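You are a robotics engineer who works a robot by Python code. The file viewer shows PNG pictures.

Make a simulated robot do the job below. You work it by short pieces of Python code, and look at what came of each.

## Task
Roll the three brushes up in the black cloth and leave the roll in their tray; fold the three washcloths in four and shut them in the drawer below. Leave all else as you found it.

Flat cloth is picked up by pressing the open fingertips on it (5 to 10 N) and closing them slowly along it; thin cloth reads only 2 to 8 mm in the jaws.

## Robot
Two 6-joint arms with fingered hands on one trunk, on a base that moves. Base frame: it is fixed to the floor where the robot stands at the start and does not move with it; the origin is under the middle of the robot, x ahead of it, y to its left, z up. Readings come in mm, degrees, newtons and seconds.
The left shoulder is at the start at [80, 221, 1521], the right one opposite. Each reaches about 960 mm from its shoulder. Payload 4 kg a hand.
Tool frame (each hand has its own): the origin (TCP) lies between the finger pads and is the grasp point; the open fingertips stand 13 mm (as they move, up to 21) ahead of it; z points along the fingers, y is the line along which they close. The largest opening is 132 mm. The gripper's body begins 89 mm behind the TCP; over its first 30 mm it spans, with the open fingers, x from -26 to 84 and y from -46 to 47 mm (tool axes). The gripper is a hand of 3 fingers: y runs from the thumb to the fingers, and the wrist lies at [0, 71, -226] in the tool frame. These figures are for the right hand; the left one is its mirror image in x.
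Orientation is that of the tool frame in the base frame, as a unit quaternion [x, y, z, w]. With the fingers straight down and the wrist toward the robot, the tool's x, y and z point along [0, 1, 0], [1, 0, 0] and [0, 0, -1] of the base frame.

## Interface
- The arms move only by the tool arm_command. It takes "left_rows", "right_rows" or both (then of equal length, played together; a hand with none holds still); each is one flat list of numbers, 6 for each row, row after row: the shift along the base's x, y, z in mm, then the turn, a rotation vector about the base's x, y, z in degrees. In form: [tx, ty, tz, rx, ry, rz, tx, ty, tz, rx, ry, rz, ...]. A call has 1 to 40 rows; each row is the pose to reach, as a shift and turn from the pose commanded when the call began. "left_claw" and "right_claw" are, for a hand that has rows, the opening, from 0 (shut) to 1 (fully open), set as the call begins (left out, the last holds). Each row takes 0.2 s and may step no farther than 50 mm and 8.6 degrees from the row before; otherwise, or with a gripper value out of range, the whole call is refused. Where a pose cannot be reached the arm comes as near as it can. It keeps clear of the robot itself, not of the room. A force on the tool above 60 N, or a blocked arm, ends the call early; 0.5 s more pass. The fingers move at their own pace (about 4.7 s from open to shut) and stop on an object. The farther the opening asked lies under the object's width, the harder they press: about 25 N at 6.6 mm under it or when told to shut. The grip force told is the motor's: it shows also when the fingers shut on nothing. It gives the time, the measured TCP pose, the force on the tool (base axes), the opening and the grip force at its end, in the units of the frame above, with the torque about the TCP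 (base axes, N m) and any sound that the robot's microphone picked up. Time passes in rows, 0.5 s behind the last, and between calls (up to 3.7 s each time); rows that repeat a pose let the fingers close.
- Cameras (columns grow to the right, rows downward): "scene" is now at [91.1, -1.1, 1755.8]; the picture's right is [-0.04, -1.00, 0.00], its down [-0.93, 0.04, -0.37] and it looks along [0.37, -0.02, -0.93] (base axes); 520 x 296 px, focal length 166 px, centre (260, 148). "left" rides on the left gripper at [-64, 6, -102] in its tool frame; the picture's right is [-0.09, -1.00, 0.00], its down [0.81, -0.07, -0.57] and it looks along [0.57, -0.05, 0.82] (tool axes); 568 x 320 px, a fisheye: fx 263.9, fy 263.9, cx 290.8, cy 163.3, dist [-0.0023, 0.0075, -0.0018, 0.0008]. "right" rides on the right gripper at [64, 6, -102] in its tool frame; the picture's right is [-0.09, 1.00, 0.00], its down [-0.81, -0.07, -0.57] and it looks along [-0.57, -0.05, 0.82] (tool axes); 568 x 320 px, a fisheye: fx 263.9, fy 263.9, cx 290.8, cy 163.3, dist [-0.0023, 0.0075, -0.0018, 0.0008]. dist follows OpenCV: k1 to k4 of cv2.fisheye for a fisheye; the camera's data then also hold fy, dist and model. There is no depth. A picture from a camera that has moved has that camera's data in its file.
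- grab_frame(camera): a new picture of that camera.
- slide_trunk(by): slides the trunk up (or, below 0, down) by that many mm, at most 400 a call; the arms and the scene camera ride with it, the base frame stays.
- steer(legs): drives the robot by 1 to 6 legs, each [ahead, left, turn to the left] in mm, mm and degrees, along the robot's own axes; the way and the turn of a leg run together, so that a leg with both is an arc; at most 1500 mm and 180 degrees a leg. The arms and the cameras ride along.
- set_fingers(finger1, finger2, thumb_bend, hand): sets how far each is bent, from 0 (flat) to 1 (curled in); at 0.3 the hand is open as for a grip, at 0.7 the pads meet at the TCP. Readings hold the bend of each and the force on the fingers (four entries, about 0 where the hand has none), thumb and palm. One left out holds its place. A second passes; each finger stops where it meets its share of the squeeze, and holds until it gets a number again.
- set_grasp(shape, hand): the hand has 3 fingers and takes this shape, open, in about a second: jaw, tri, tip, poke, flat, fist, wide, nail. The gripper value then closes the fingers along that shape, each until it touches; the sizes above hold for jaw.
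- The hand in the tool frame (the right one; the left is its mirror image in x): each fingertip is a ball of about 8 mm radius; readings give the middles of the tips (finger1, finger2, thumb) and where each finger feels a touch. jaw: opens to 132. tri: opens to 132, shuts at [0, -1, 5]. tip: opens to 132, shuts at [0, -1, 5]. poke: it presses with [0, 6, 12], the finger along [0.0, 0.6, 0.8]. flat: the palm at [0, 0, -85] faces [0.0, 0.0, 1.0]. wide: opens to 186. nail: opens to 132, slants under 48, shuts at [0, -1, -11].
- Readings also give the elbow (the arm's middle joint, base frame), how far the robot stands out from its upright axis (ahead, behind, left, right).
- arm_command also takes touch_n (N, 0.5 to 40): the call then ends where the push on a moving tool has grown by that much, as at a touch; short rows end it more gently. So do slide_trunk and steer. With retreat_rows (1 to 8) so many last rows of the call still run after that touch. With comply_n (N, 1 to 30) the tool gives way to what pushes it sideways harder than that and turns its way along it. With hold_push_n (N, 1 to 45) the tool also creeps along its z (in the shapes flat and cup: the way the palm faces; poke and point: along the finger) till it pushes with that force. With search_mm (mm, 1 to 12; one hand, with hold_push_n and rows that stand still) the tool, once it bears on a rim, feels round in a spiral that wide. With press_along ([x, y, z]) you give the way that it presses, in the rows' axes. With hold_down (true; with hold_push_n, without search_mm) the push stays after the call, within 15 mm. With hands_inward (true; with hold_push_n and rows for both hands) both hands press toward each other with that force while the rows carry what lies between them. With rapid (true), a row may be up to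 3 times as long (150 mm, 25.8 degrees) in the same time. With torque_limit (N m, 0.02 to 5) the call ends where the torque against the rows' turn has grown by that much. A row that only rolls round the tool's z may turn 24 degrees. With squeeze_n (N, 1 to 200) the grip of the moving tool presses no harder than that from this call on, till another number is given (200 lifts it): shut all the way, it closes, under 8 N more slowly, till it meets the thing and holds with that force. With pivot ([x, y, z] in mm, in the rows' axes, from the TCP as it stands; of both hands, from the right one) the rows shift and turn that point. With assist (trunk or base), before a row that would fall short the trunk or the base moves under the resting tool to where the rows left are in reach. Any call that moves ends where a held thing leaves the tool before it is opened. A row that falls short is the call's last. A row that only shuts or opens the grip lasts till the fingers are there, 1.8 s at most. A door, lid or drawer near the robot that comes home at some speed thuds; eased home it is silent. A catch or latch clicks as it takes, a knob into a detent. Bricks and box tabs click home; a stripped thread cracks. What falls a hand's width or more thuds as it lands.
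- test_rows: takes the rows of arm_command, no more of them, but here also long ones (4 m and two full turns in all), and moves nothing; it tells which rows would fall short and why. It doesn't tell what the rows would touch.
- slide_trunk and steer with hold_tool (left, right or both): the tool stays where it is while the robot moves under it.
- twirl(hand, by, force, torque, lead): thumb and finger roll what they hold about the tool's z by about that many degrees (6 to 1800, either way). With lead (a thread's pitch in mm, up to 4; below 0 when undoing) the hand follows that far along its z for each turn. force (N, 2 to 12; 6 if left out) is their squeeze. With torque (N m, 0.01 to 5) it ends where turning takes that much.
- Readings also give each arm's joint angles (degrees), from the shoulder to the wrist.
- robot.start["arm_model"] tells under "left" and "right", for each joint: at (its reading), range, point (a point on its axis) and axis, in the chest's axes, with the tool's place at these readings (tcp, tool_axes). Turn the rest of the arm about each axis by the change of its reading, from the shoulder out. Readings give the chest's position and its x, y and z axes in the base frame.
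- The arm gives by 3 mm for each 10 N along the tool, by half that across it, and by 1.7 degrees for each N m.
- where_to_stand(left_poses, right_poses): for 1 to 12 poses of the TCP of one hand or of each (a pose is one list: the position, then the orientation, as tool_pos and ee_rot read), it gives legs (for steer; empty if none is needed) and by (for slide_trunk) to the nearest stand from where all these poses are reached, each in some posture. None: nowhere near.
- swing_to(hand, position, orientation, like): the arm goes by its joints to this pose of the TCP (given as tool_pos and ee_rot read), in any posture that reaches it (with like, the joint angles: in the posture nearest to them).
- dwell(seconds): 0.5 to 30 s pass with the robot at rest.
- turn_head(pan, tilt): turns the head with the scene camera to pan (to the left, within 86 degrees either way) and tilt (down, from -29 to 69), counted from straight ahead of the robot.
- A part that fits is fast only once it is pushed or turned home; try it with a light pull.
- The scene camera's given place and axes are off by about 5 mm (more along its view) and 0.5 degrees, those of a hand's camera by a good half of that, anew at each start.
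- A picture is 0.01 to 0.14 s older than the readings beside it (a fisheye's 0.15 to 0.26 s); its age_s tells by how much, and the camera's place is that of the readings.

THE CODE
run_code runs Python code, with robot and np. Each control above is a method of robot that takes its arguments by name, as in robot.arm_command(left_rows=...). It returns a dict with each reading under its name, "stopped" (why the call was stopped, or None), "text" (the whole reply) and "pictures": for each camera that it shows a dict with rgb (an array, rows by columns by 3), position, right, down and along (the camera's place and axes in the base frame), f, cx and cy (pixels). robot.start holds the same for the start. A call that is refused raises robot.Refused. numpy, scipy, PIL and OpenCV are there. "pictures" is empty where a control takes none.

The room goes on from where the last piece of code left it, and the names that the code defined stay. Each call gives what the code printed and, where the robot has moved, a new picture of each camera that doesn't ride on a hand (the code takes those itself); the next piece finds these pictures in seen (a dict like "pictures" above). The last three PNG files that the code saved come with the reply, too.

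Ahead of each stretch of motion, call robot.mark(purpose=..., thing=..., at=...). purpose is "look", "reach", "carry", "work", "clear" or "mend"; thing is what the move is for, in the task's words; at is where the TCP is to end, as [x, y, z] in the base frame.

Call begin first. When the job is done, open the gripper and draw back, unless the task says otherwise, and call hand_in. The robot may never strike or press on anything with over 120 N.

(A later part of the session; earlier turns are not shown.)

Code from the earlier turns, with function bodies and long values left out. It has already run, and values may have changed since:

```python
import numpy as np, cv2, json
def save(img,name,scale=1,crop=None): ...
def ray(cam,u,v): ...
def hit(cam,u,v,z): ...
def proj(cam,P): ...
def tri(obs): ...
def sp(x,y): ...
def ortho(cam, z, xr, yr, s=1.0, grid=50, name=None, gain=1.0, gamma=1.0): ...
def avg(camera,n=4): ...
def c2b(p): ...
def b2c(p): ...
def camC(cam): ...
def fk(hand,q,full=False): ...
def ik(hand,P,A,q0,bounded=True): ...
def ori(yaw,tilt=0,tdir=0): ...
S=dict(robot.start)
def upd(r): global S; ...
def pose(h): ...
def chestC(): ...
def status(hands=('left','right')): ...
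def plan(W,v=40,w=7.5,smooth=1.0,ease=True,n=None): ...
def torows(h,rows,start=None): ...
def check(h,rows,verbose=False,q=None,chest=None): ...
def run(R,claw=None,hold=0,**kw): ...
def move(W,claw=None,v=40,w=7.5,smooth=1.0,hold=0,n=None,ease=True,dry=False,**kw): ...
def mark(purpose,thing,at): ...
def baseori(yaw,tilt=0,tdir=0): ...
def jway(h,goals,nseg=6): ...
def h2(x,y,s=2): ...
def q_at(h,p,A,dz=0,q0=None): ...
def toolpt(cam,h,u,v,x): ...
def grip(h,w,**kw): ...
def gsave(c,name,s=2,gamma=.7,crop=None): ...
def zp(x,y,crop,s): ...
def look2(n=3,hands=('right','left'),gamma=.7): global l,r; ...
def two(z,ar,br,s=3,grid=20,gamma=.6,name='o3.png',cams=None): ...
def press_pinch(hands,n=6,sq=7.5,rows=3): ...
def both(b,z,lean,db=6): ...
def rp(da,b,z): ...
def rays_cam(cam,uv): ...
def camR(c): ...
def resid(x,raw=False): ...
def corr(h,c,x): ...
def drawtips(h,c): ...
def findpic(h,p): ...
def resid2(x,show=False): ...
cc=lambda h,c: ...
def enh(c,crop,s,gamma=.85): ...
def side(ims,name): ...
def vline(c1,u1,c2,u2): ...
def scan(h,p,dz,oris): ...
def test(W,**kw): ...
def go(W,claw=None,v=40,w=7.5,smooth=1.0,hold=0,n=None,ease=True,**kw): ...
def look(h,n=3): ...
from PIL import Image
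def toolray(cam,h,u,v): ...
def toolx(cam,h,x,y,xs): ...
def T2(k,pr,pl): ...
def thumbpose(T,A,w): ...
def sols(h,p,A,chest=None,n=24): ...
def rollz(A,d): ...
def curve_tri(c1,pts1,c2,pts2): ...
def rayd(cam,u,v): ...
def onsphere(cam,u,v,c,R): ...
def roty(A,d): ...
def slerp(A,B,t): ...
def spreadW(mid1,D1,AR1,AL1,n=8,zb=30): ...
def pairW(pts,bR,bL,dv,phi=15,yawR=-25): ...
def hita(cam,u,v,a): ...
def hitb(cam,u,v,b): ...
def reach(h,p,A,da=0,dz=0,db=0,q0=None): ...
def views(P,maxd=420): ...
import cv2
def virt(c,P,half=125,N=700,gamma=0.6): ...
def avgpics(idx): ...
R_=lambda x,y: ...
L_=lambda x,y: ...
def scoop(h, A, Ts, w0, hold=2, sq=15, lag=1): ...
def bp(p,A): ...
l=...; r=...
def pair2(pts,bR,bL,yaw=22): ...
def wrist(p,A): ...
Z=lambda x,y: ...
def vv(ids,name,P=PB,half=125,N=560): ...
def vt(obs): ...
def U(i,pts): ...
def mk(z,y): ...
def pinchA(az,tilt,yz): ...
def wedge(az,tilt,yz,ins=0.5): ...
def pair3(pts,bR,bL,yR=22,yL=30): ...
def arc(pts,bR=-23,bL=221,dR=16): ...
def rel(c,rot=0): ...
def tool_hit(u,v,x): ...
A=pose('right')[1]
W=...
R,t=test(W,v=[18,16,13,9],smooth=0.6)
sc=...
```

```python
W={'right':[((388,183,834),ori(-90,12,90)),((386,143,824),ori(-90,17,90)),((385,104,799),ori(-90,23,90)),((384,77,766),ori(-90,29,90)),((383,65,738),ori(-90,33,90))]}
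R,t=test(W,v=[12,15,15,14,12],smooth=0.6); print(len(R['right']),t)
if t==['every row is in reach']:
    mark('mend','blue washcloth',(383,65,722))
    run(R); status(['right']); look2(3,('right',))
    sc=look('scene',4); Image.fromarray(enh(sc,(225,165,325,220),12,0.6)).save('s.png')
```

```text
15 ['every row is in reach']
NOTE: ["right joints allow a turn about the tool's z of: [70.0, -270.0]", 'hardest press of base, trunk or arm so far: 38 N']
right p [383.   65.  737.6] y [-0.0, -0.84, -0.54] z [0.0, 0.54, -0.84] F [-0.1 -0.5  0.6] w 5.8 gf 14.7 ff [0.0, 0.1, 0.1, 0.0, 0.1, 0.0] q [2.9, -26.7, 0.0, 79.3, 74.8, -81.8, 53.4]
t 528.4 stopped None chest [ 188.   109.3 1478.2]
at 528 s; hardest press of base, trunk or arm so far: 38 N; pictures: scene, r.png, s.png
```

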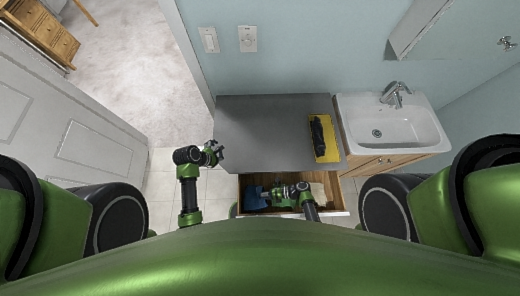

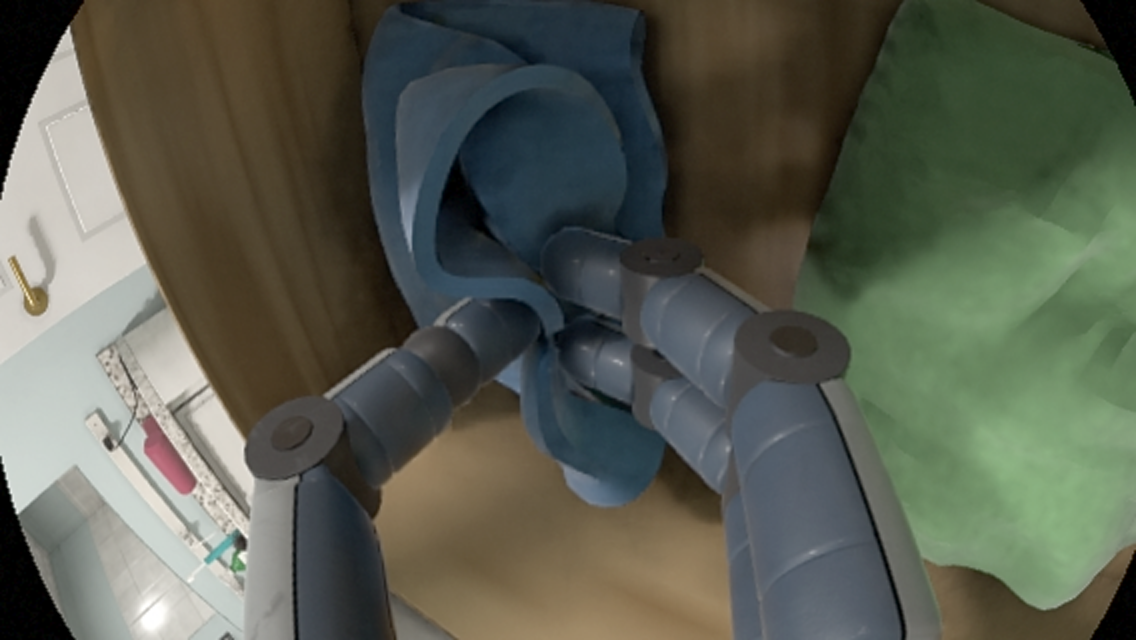

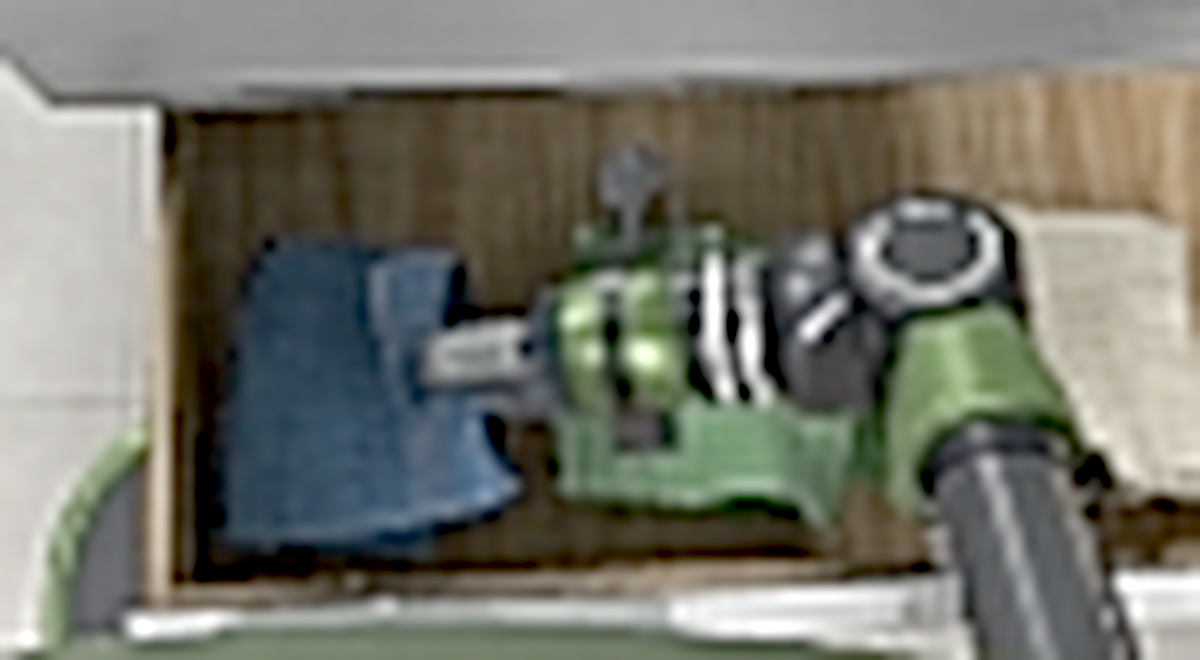

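```python
print([np.round(hit(sc,225+x/12-.5,165+y/12-.5,703)) for x,y in [(222,540),(225,400),(265,240),(518,487),(430,552),(460,255)]])
p,A=pose('right')
go({'right':[((384,68,722),A)]},n=3)
p,A=pose('right')
mark('clear','blue washcloth',(395,40,850))
rows=[(p+d,A) for d in ([0,0,2],[0,-1,4],[0,-3,6],[0,-7,9],[0,-14,15],[0,-23,25])]
rows+=[(p+d,slerp(A,ori(-90,10,90),f)) for d,f in (([1,-30,45],.15),([3,-32,72],.4),([6,-28,100],.7),([9,-18,122],.92),([10,-12,130],1))]
run({'right':rows},claw={'right':30}); status(['right']); look2(3,('right',))
ortho(r,706,(280,500),(-170,220),3.5,50,'o.png',gamma=0.55)
sc=look('scene',4); Image.fromarray(enh(sc,(225,165,325,220),12,0.6)).save('s.png')
```

```text
[array([311., 185., 703.]), array([375., 184., 703.]), array([452., 163., 703.]), array([330.,  43., 703.]), array([302.,  86., 703.]), array([441.,  66., 703.])]
NOTE: ["right joints allow a turn about the tool's z of: [70.0, -270.0]", 'hardest press of base, trunk or arm so far: 38 N']
NOTE: ["right joints allow a turn about the tool's z of: [30.0, -80.0]", 'hardest press of base, trunk or arm so far: 38 N']
right p [394.2  55.9 852.3] y [0.01, -0.98, -0.17] z [-0.0, 0.17, -0.98] F [-0.4  0.3  0. ] w 29.0 gf 0.0 ff [0.1, 0.0, 0.0, 0.1, 0.1, 0.0] q [-24.7, -36.4, 0.0, 117.3, 50.0, -65.6, 98.9]
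t 532.2 stopped None chest [ 187.9  109.2 1478.3]
at 532 s; hardest press of base, trunk or arm so far: 38 N; pictures: scene, r.png, o.png, s.png
```

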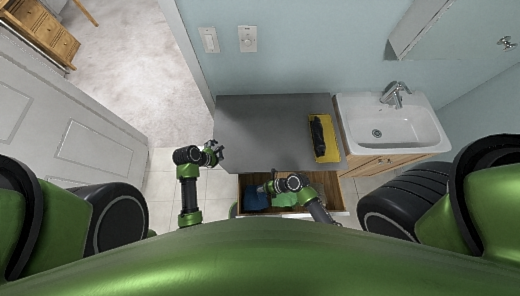

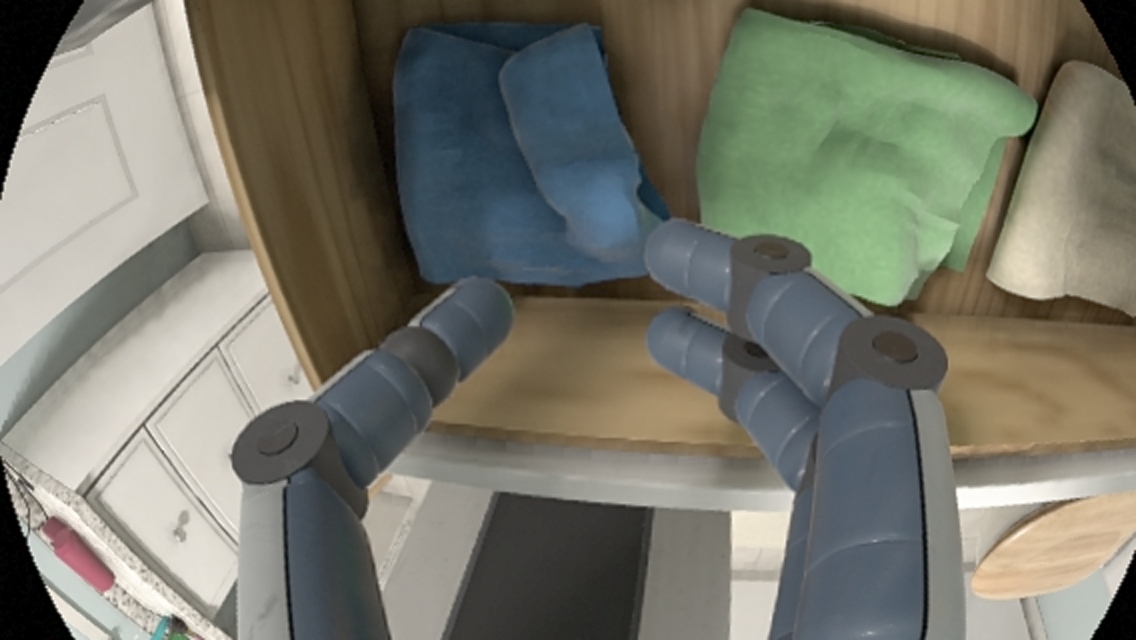

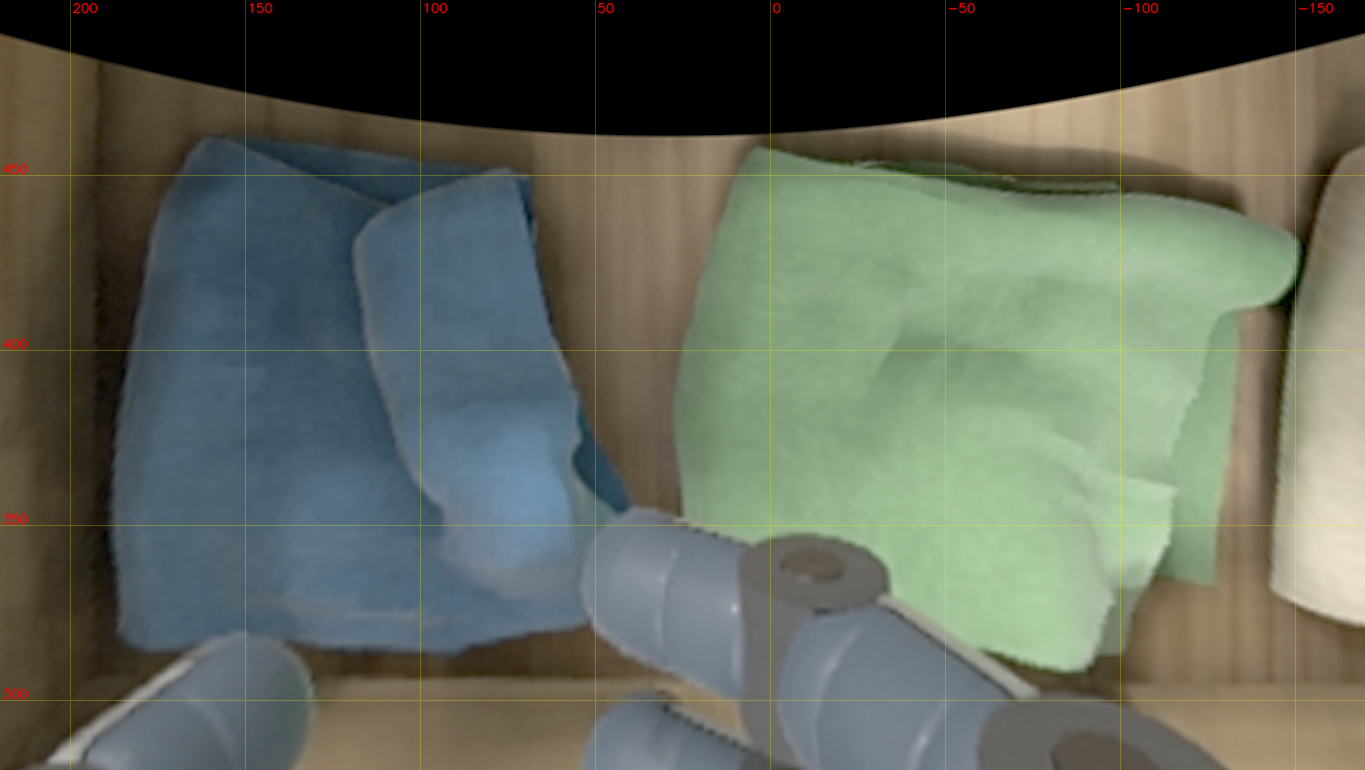

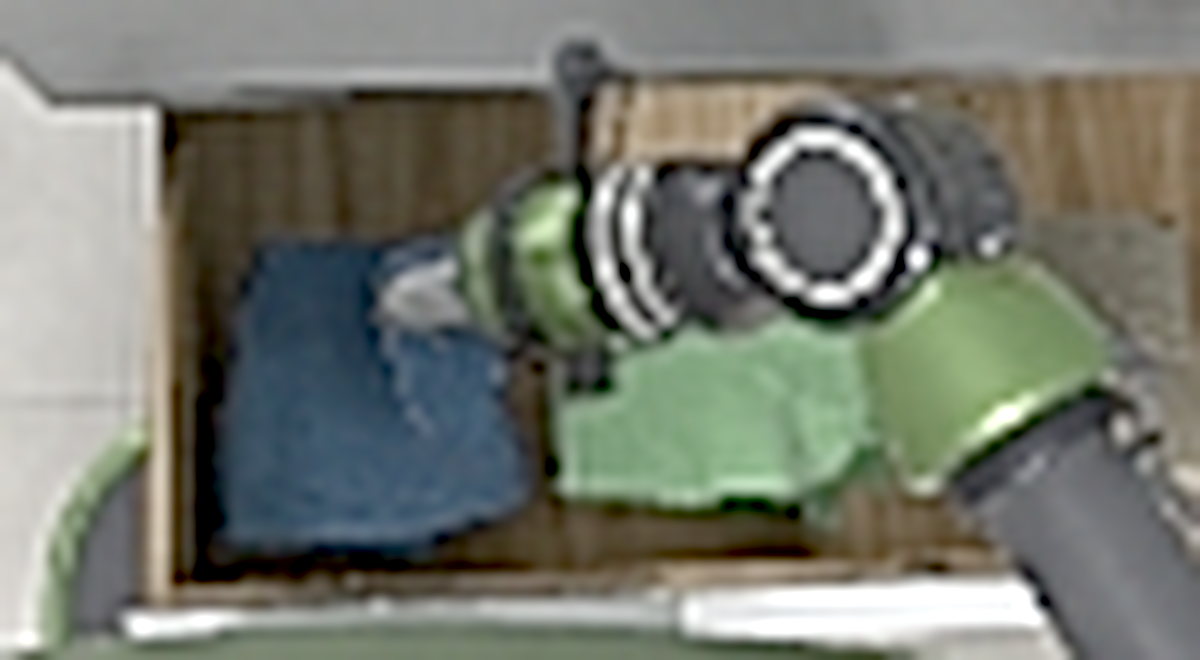

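```python
cB=r
cp,cA=chestC(); print(cp)
for back in (200,230,260):
    q=None
    print('back',back)
    for p,A in [((222,-20,905),ori(0,40,0)),((225,-20,830),ori(0,50,0)),((232,-20,755),ori(0,60,0)),((370,-20,752),ori(0,66,0)),((505,-20,750),ori(0,70,0))]:
        q,e=reach('right',np.array(p,float),A,da=-back,q0=q if q is not None else [0,-30,0,120,0,-60,20]); print('  ',p,q,e)
for da in (410,430,450):
    W={'right':[((400,30,900),slerp(pose('right')[1],ori(0,35,0),0.4)),((da,-20,915),ori(0,35,0))]}
    R,t=test(W,v=35); print(da,len(R['right']),t)
print(S['stands out'])
```

```text
[ 187.9  109.2 1478.3]
back 200
   (222, -20, 905) [-55. -43.   0. 130.   0. -87.  55.] 0.0
   (225, -20, 830) [-71. -41.   0. 113. -10. -69.  74.] 0.0
   (232, -20, 755) [-86. -34.   0.  91. -24. -58.  99.] 0.0
   (370, -20, 752) [-36. -24.   0.  82. -24. -40.  52.] 0.0
   (505, -20, 750) [-20.  -7.   0.  66. -19. -32.  34.] 0.0
back 230
   (222, -20, 905) [-44. -39.   0. 129.   0. -89.  44.] 0.0
   (225, -20, 830) [-56. -39.   0. 112.  -9. -68.  59.] 0.0
   (232, -20, 755) [-69. -33.   0.  91. -23. -53.  82.] 0.0
   (370, -20, 752) [-30. -20.   0.  80. -21. -39.  44.] 0.0
   (505, -20, 750) [-18.  -2.   0.  61. -17. -31.  31.] 0.0
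back 260
   (222, -20, 905) [-36. -36.   0. 127.   0. -92.  36.] 0.0
   (225, -20, 830) [-45. -36.   0. 111.  -8. -68.  48.] 0.0
   (232, -20, 755) [-54. -31.   0.  90. -22. -49.  67.] 0.0
   (370, -20, 752) [-26. -17.   0.  77. -18. -39.  38.] 0.0
   (505, -20, 750) [-16.   2.   0.  56. -16. -30.  29.] 0.0
410 15 ['every row is in reach']
430 15 ['every row is in reach']
450 15 ['every row is in reach']
[450.0, 290.0, 300.0, 370.0]
at 532 s; hardest press of base, trunk or arm so far: 38 N; pictures: scene
```

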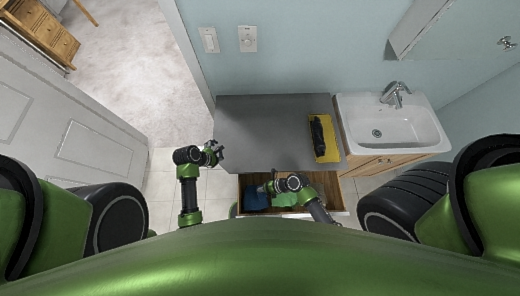

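```python
for b_ in (-20,-120):
  q=None
  for p,A in [((225,b_,905),ori(0,35,0)),((228,b_,830),ori(0,45,0)),((238,b_,765),ori(0,52,0)),((370,b_,755),ori(0,62,0)),((505,b_,750),ori(0,68,0))]:
    q,e=reach('right',np.array(p,float),A,da=-215,q0=q if q is not None else [0,-30,0,120,0,-60,20]); print('  ',p,q,e)
AC=ori(0,35,0)
W={'right':[((405,20,900),slerp(pose('right')[1],AC,0.35)),((440,-120,905),AC)]}
R,t=test(W,v=35); print(len(R['right']),t)
if t==['every row is in reach']:
    mark('reach','drawer',(238,-120,765))
    run(R,claw={'right':0},squeeze_n=15); status(['right']); look2(3,('right',))
    sc=look('scene',6); Image.fromarray(enh(sc,(230,165,335,220),12,0.6)).save('s.png')
```

```text
(225, -20, 905) [-42. -39.   0. 130.   3. -95.  42.] 0.0
   (228, -20, 830) [-54. -39.   0. 114.  -4. -72.  55.] 0.0
   (238, -20, 765) [-60. -35.   0.  98. -12. -58.  66.] 0.0
   (370, -20, 755) [-31. -22.   0.  84. -16. -44.  41.] 0.0
   (505, -20, 750) [-19.  -5.   0.  65. -15. -35.  29.] 0.0
   (225, -120, 905) [  4. -45.   0. 132.  -0. -92.  -4.] 0.0
   (228, -120, 830) [  7. -46.   0. 116.   1. -66.  -7.] 0.0
   (238, -120, 765) [  8. -41.   0. 100.   2. -47. -10.] 0.0
   (370, -120, 755) [  3. -25.   0.  86.   2. -39.  -4.] 0.0
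   (505, -120, 750) [  2.  -7.   0.  67.   1. -33.  -3.] 0.0
15 ['every row is in reach']
NOTE: ["right joints allow a turn about the tool's z of: [0.0, -150.0]", 'hardest press of base, trunk or arm so far: 38 N']
right p [ 439.8 -119.9  904.5] y [0.82, -0.01, 0.57] z [0.57, -0.0, -0.82] F [ 0.2  0.3 -1.2] w 0.0 gf 3.0 ff [0.1, 0.0, 0.0, 0.0, 0.0, 0.0] q [5.0, -45.1, 0.0, 131.9, -0.3, -91.8, -4.7]
t 535.6 stopped None chest [ 187.7  109.6 1478.2]
at 536 s; hardest press of base, trunk or arm so far: 38 N; pictures: scene, r.png, s.png
```

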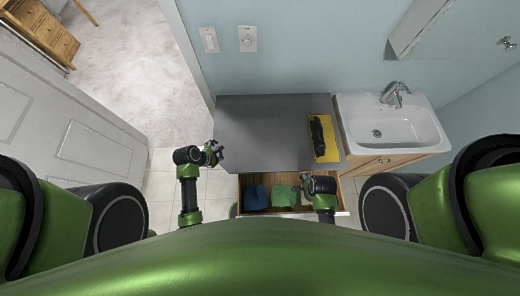

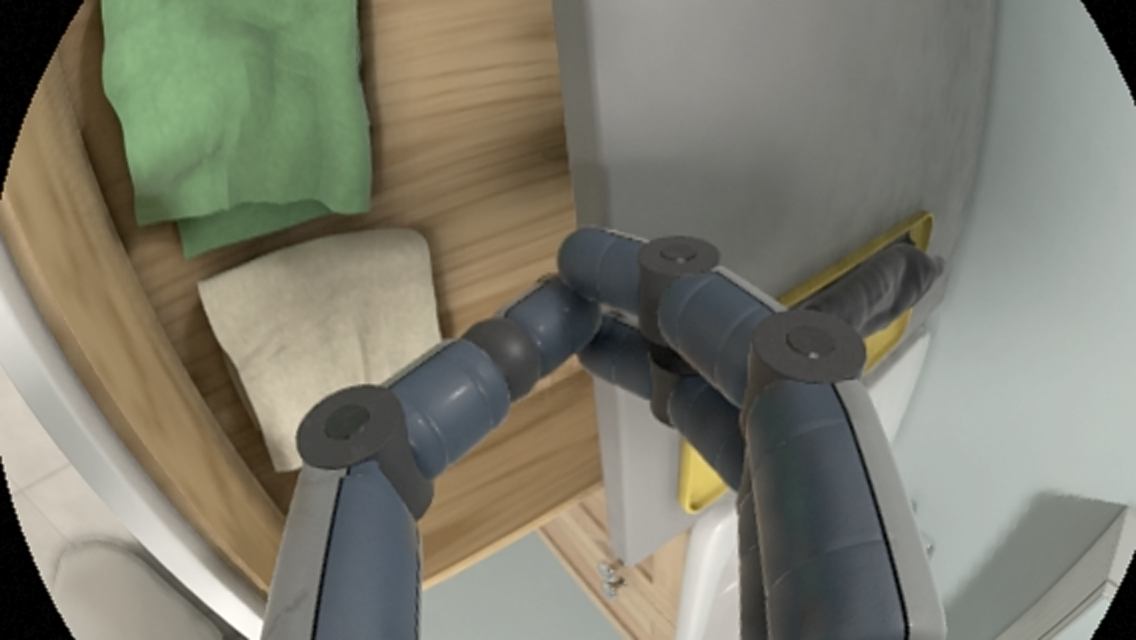

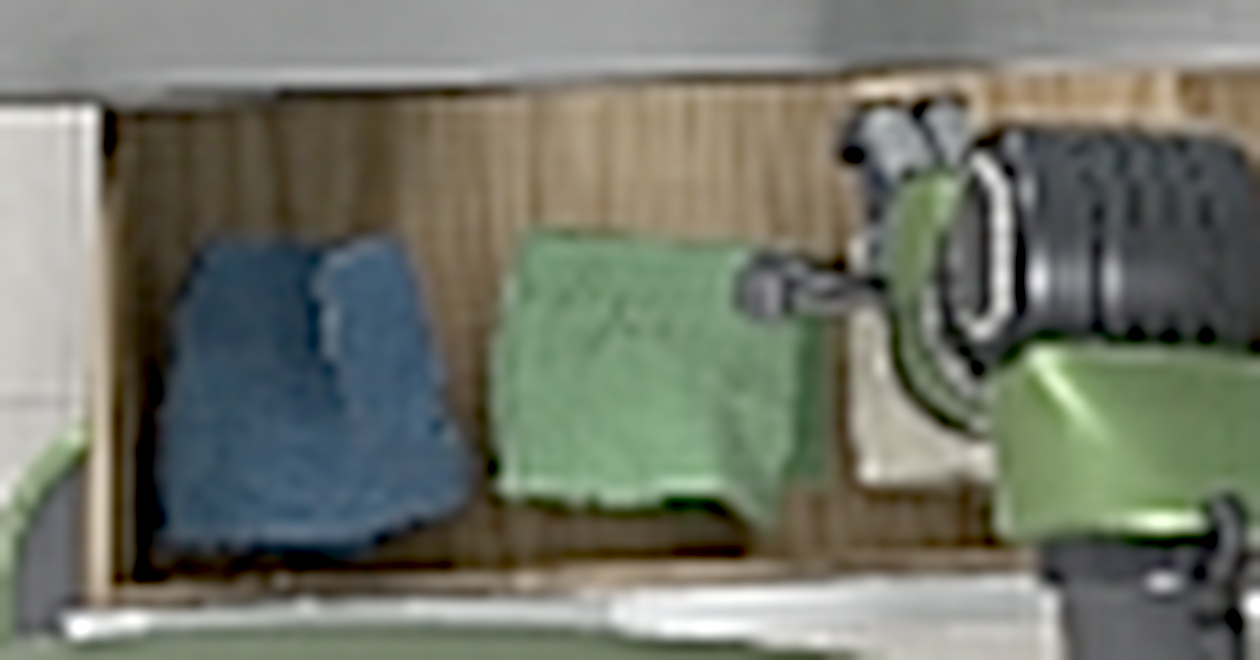

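```python
def sp(x,y): return (sc,230+x/12-.5,165+y/12-.5)
for nm,a_,b_ in [('tuck corner',(316,272),(500,72)),('far right',(400,238),(588,25)),('far left',(207,240),(411,29)),('near left',(160,540),(424,280)),('green far-left',(527,232),(748,10)),('green near right',(772,530),(897,304))]:
    print(nm,tri([sp(*a_),(cB,b_[0]/2,b_[1]/2)]))
print('green corners',tri([(r,140/2,225/2),(cB,897/2,304/2)]),tri([(r,188/2,258/2),(cB,962/2,270/2)]))
side([enh(cB,(185,0,360,160),6,0.5)],'a.png')
poly=np.array([(462,160),(450,70),(400,61),(355,40),(333,38),(320,58),(313,90),(306,90),(310,140),(314,183),(360,189),(420,180)],np.float32)
print(cv2.contourArea(poly)/270**2,cv2.minAreaRect(poly))
```

```text
tuck corner (array([432.4, 109.3, 725.2]), [2.4, 2.4])
far right (array([448.7,  68.6, 721.2]), [3.7, 3.7])
far left (array([456.6, 164.1, 696.1]), [3.7, 3.7])
near left (array([312.1, 187.1, 700.2]), [1.1, 1.1])
green far-left (array([456. ,  -1.9, 665.3]), [0.5, 0.5])
green near right (array([ 302.2, -103. ,  691.7]), [5.7, 5.7])
green corners (array([ 303.2, -102.8,  689.3]), [6.0, 6.0]) (array([ 326.6, -135. ,  692.6]), [0.0, 0.0])
0.25122770919067217 ((382.294921875, 110.17024230957031), (152.85169982910156, 149.49412536621094), 84.68545532226562)
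at 536 s; hardest press of base, trunk or arm so far: 38 N; pictures: a.png
```

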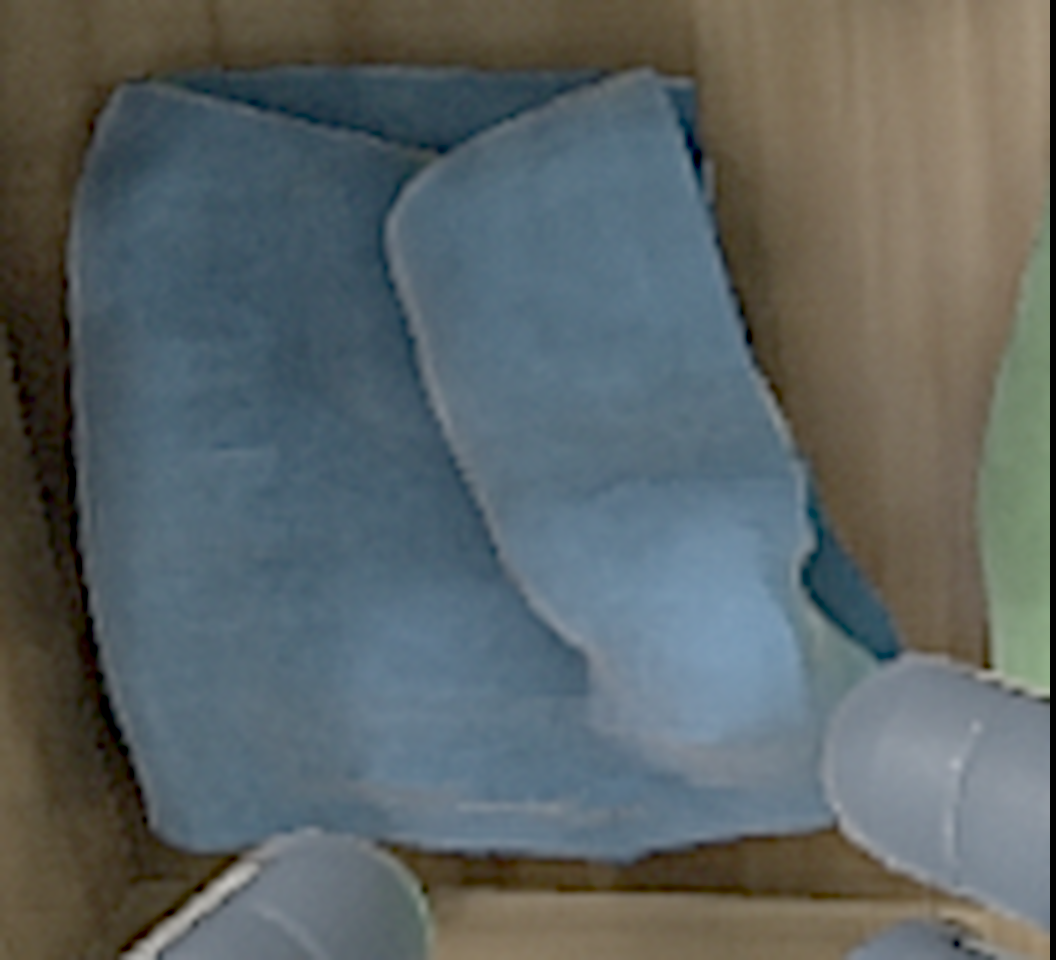

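```python
mark('reach','drawer',(238,-120,765))
r_=upd(robot.steer(legs=[[-215,0,0]])); print(r_['stopped'],S['robot x, y, heading'])
status(); look2(3,('right',))
sc=look('scene',4); Image.fromarray(enh(sc,(190,70,400,200),6,0.7)).save('s.png')
```

```text
None [-59.6, 94.5, 18.1]
left p [392.  297.6 941.8] y [0.62, 0.55, 0.56] z [0.71, -0.07, -0.7] F [ 4.1 -0.4 -0.2] w 23.5 gf 0.1 ff [0.0, 0.1, 0.1, 0.0, 0.0, 0.0] q [5.9, -24.2, 0.0, 123.7, 25.1, -92.9, 19.5]
right p [ 224.7 -120.6  904.9] y [0.82, -0.01, 0.57] z [0.57, -0.0, -0.82] F [-0.6  0.2 -1.1] w 0.0 gf 2.7 ff [0.1, 0.0, 0.1, 0.0, 0.1, 0.1] q [4.8, -45.1, 0.0, 131.9, -0.3, -91.7, -4.3]
t 538.7 stopped None chest [ -27.6  109.1 1478.3]
at 539 s; hardest press of base, trunk or arm so far: 38 N; pictures: scene, r.png, s.png
```

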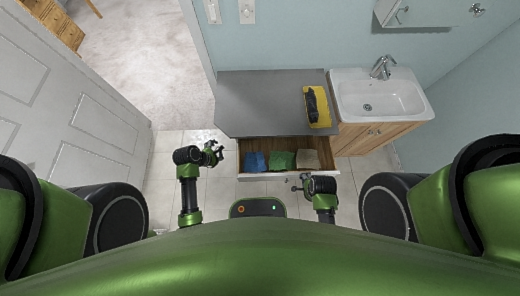

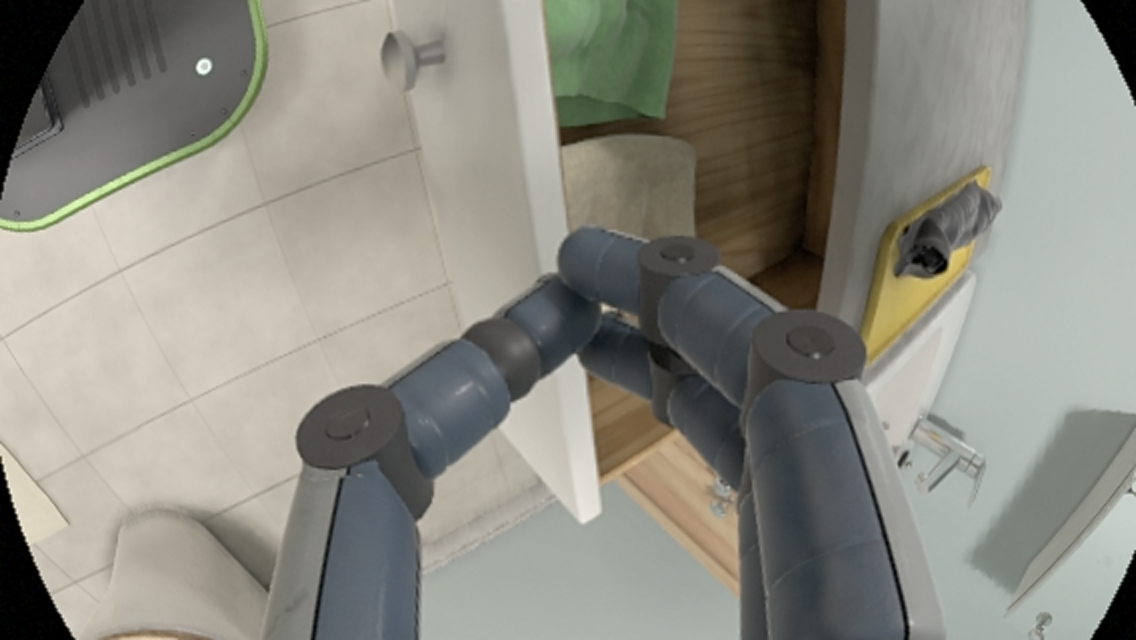

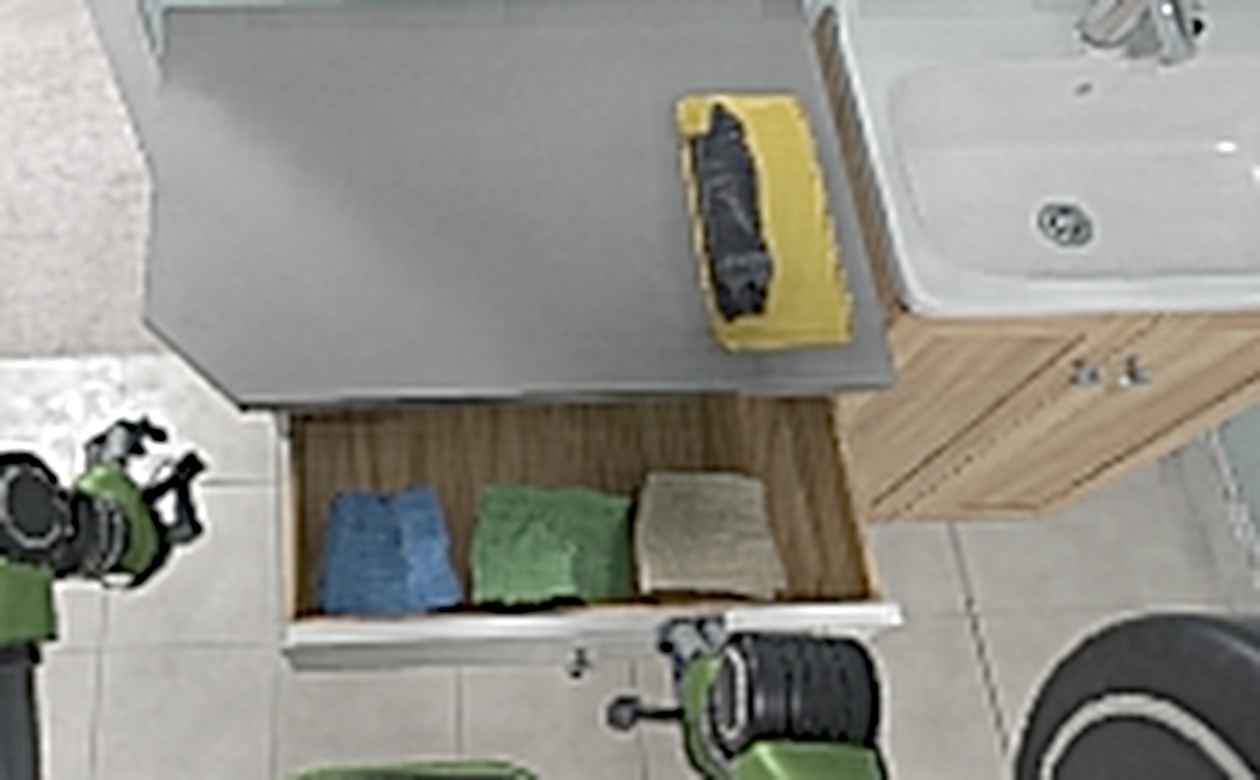

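```python
print([np.round(hit(r,x/2,y/2,810)) for x,y in [(507,5),(530,200),(578,520)]],'knob',np.round(hit(r,392/2,60/2,743)))
mark('work','drawer',(501,-120,755))
W={'right':[((228,-120,830),ori(0,46,0)),((234,-120,768),ori(0,54,0)),((256,-120,760),ori(0,56,0)),((440,-120,756),ori(0,65,0)),((476,-120,755),ori(0,67,0))]}
R,t=test(W,v=[32,26,10,22,12],smooth=0.6); print(len(R['right']),t)
if t==['every row is in reach']:
    run(R,squeeze_n=25,claw={'right':0}); status(['right']); look2(2,('right',))
```

```text
[array([269., -52., 810.]), array([ 266., -131.,  810.]), array([ 263., -349.,  810.])] knob [241. -67. 743.]
20 ["right hand would fall short: row 5, 6 (row 5: the arm would meet the robot's body; short by 9.0 mm and 1.0 degrees; another posture of the arm reaches the last pose; with assist the robot looks for a place from which the rows are in reach)"]
at 540 s; hardest press of base, trunk or arm so far: 38 N; pictures: scene
```

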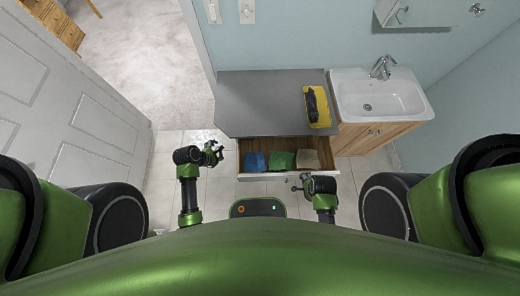

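```python
W={'right':[((231,-120,835),ori(0,40,0)),((238,-122,778),ori(0,45,0)),((258,-122,768),ori(0,48,0)),((440,-120,757),ori(0,64,0)),((476,-120,755),ori(0,67,0))]}
R,t=test(W,v=[32,26,10,22,12],smooth=0.6); print(len(R['right']),t)
if t==['every row is in reach']:
    run(R,squeeze_n=25,claw={'right':0}); status(['right']); look2(2,('right',))
```

```text
19 ['every row is in reach']
NOTE: ['right_touch: [-, [-10.0, 4.8, 8.8], -]', "right joints allow a turn about the tool's z of: [150.0, -160.0]", 'hardest press of base, trunk or arm so far: 38 N']
right p [ 475.2 -120.2  753.7] y [0.4, 0.0, 0.92] z [0.92, -0.0, -0.4] F [-4.4 -1.1  0.1] w 0.0 gf 3.2 ff [0.0, 3.9, 0.0, 0.1, 0.0, 0.1] q [1.8, -12.1, 0.0, 73.8, 1.1, -35.0, -2.6]
t 545.7 stopped None chest [ -25.   109.1 1478.3]
at 546 s; hardest press of base, trunk or arm so far: 38 N; pictures: scene, r.png
```

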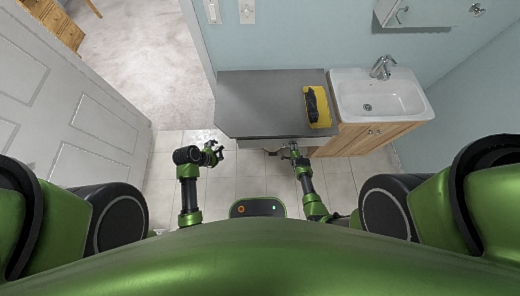

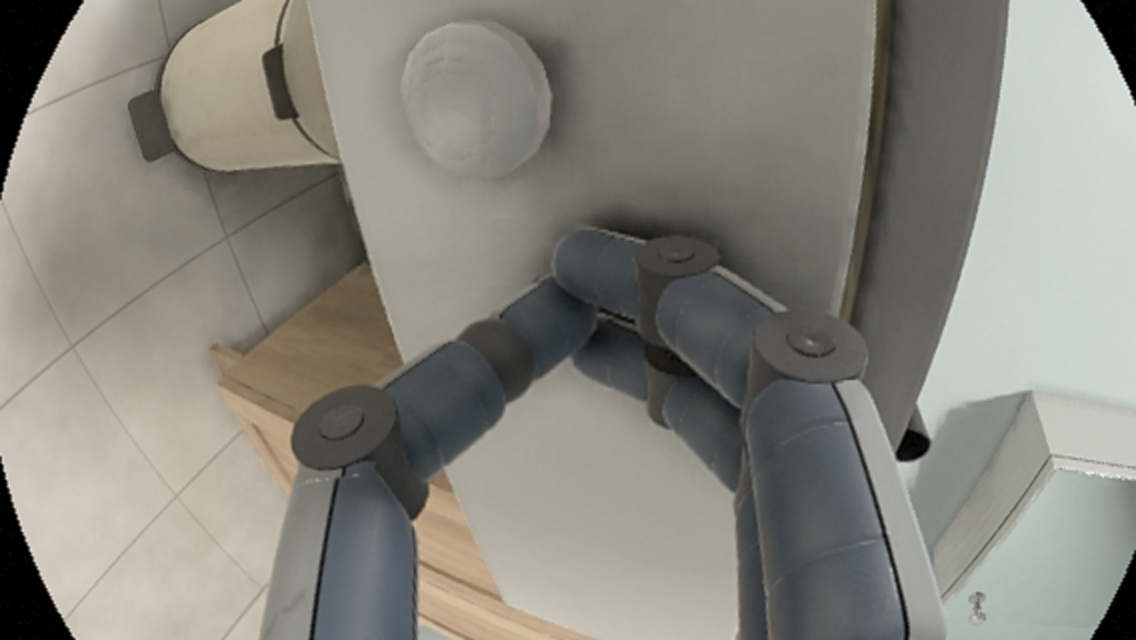

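```python
p,A=pose('right')
rows=[(p+[d,0,0],A) for d in (5,10,15,19,23,26,29,32,35,38,41)]
r_=run({'right':rows},touch_n=22)
status(['right']); print([x for x in r_['text'].split('\n') if 'sound' in x or 'heard' in x or 'click' in x or 'thud' in x]); look2(3,('right',))
```

```text
STOPPED: stopped in row 11 (right hand): the force on the tool changed by as much as was asked; the commanded pose now lies on the row's line, as far along as the tool got
NOTE: ["right joints allow a turn about the tool's z of: [130.0, -130.0]", 'heard: thud', 'hardest press of base, trunk or arm so far: 38 N', "stopped in row 11 (right hand): the force on the tool changed by as much as was asked; the commanded pose now lies on the row's line, as far along as the tool got"]
right p [ 506.8 -120.   753.6] y [0.39, 0.0, 0.92] z [0.92, -0.0, -0.39] F [-4.3 -0.6 -0.7] w 0.0 gf 25.3 ff [0.1, 0.0, 0.0, 0.0, 0.1, 0.0] q [1.6, -7.6, 0.0, 69.6, 1.0, -35.1, -2.3]
t 548.8 stopped stopped in row 11 (right hand): the force on the tool changed by as much as was asked; the commanded pose now lies on the row's line, as far along as the tool got chest [ -24.3  109.  1478.2]
['heard: thud']
at 549 s; hardest press of base, trunk or arm so far: 38 N; pictures: scene, r.png
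```

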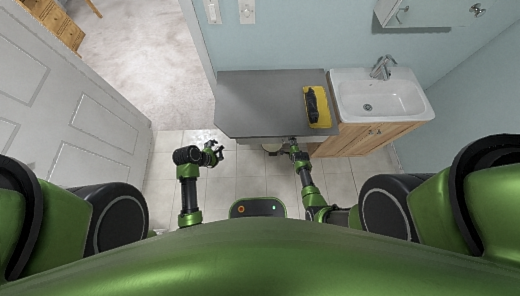

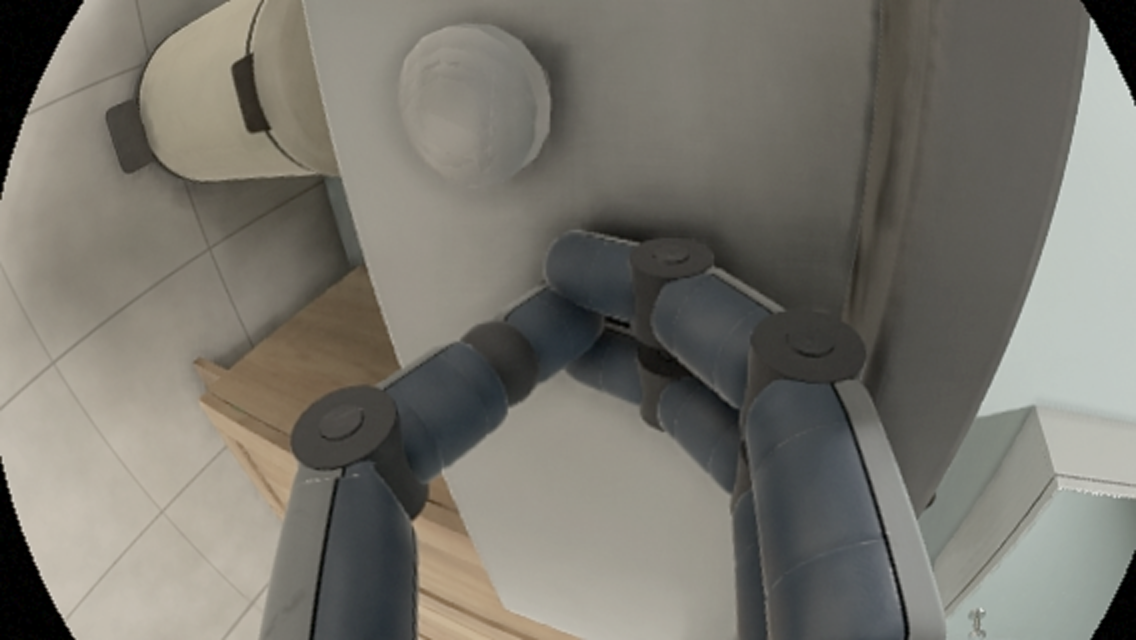

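```python
p,A=pose('right'); pl,Al=pose('left')
mark('clear','drawer',(360,-150,830))
W={'right':[(p+[-45,0,0],A),((360,-150,830),ori(0,55,0))],'left':[(pl+[-8,0,0],Al),(pl+[-30,0,0],Al)]}
R,t=test(W,v=[16,22]); print(len(R['right']),t)
if t==['every row is in reach']:
    run(R,claw={'right':80,'left':80},squeeze_n=200); status(); look2(3)
    sc=look('scene',5); Image.fromarray(enh(sc,(190,40,400,190),6,0.7)).save('s.png')
```

```text
10 ['every row is in reach']
NOTE: ["left joints allow a turn about the tool's z of: [200.0, -20.0]", "right joints allow a turn about the tool's z of: [0.0, -150.0]", 'hardest press of base, trunk or arm so far: 38 N']
left p [363.8 297.8 941.4] y [0.62, 0.55, 0.56] z [0.71, -0.07, -0.71] F [ 3.7 -0.1 -0.6] w 79.2 gf 0.1 ff [0.0, 0.0, 0.0, 0.0, 0.1, 0.0] q [6.9, -29.1, 0.0, 126.8, 25.2, -91.6, 17.8]
right p [ 361.9 -149.4  830.9] y [0.57, 0.0, 0.82] z [0.82, 0.0, -0.57] F [ 0.1  0.4 -1. ] w 81.2 gf 0.0 ff [0.0, 0.0, 0.0, 0.0, 0.0, 0.1] q [13.1, -30.3, 0.0, 106.7, 3.9, -61.6, -14.8]
t 551.4 stopped None chest [ -25.2  109.1 1478.3]
at 551 s; hardest press of base, trunk or arm so far: 38 N; pictures: scene, r.png, l.png, s.png
```

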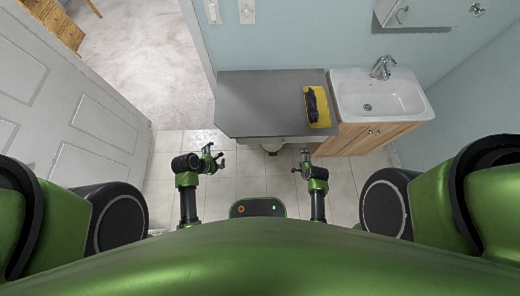

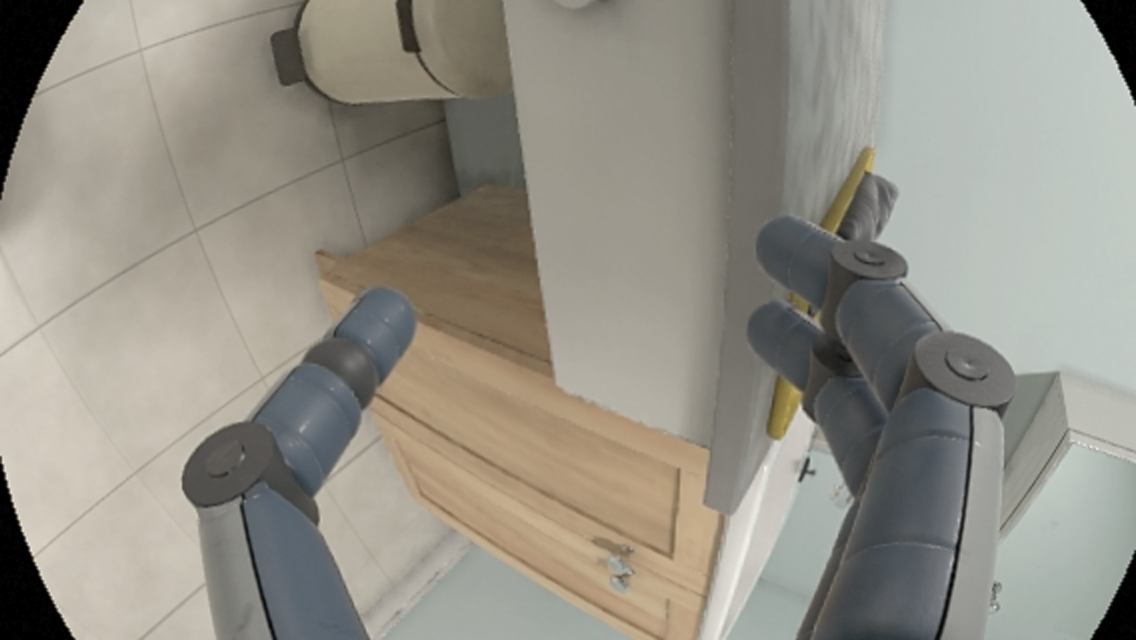

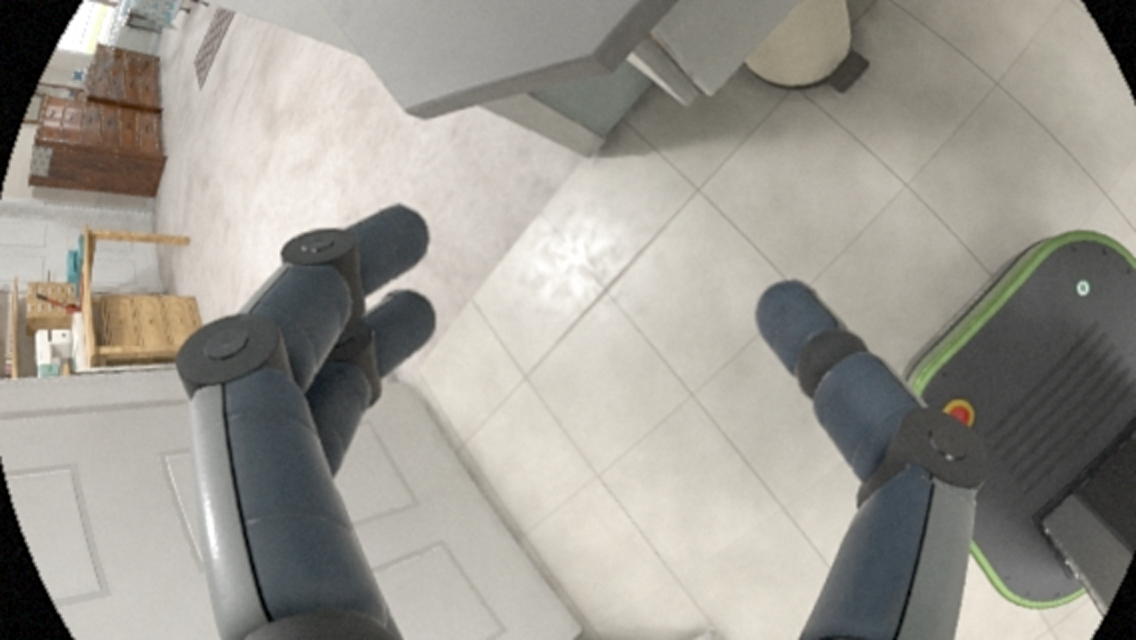

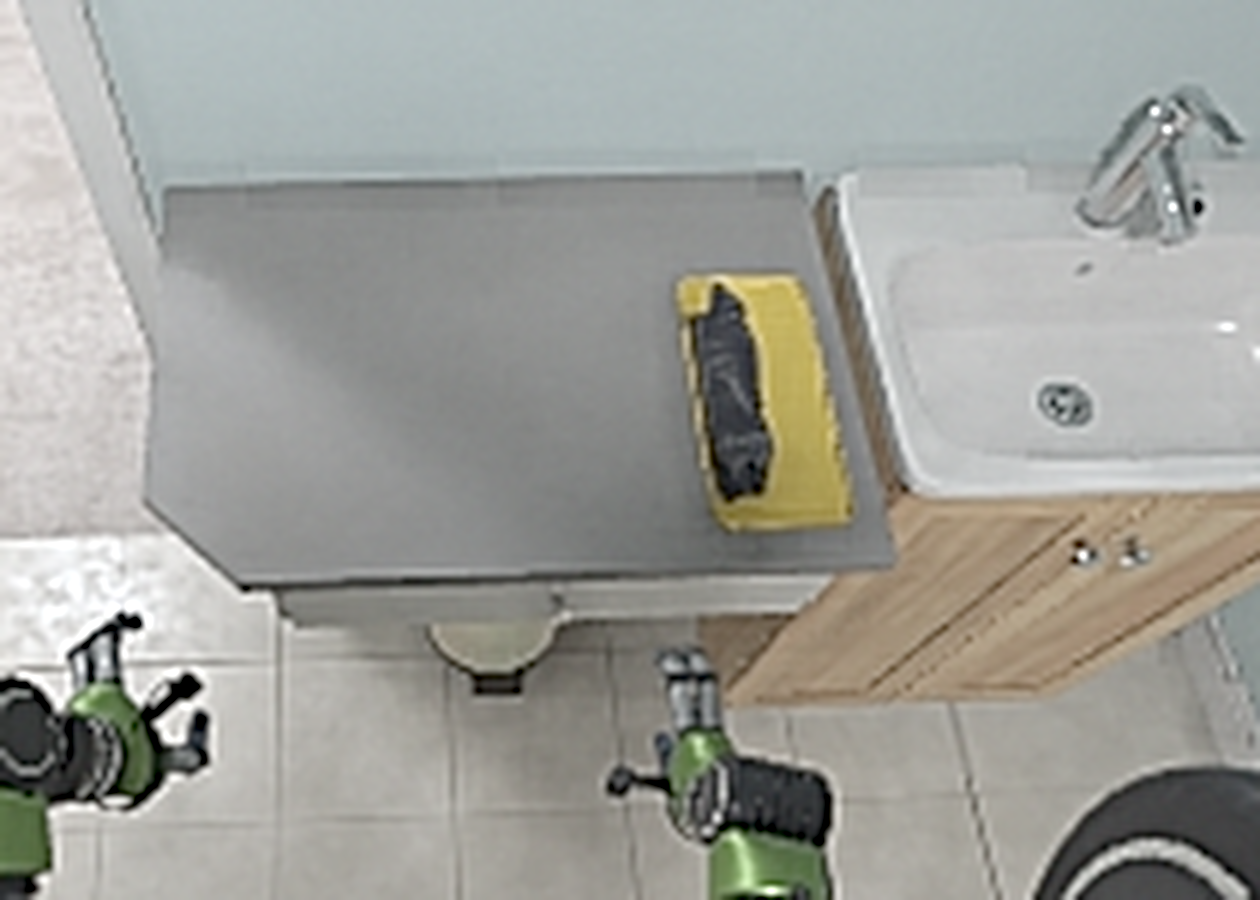

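```python
print('face bottom edge',[np.round(hit(r,x/2,y/2,677)) for x,y in [(504,5),(527,200),(556,385)]],np.round(hit(l,708/2,97/2,677)))
s0=robot.start['pictures']['scene']; c0=camC(s0)
a_=ortho(c0,20,(350,900),(-350,350),0.9,50,None,gamma=0.7); b_=ortho(sc,20,(350,900),(-350,350),0.9,50,None,gamma=0.7)
side([a_,b_],'a.png')
a_=ortho(c0,850,(480,1020),(-420,380),0.9,50,None,gamma=0.7); b_=ortho(sc,850,(480,1020),(-420,380),0.9,50,None,gamma=0.7)
side([a_,b_],'b.png')
Image.fromarray(np.asarray(s0['rgb'])).resize((1040,592),Image.LANCZOS).save('c.png')
```

```text
face bottom edge [array([518., -79., 677.]), array([ 515., -201.,  677.]), array([ 517., -357.,  677.])] [520. 219. 677.]
at 551 s; hardest press of base, trunk or arm so far: 38 N; pictures: a.png, b.png, c.png
```

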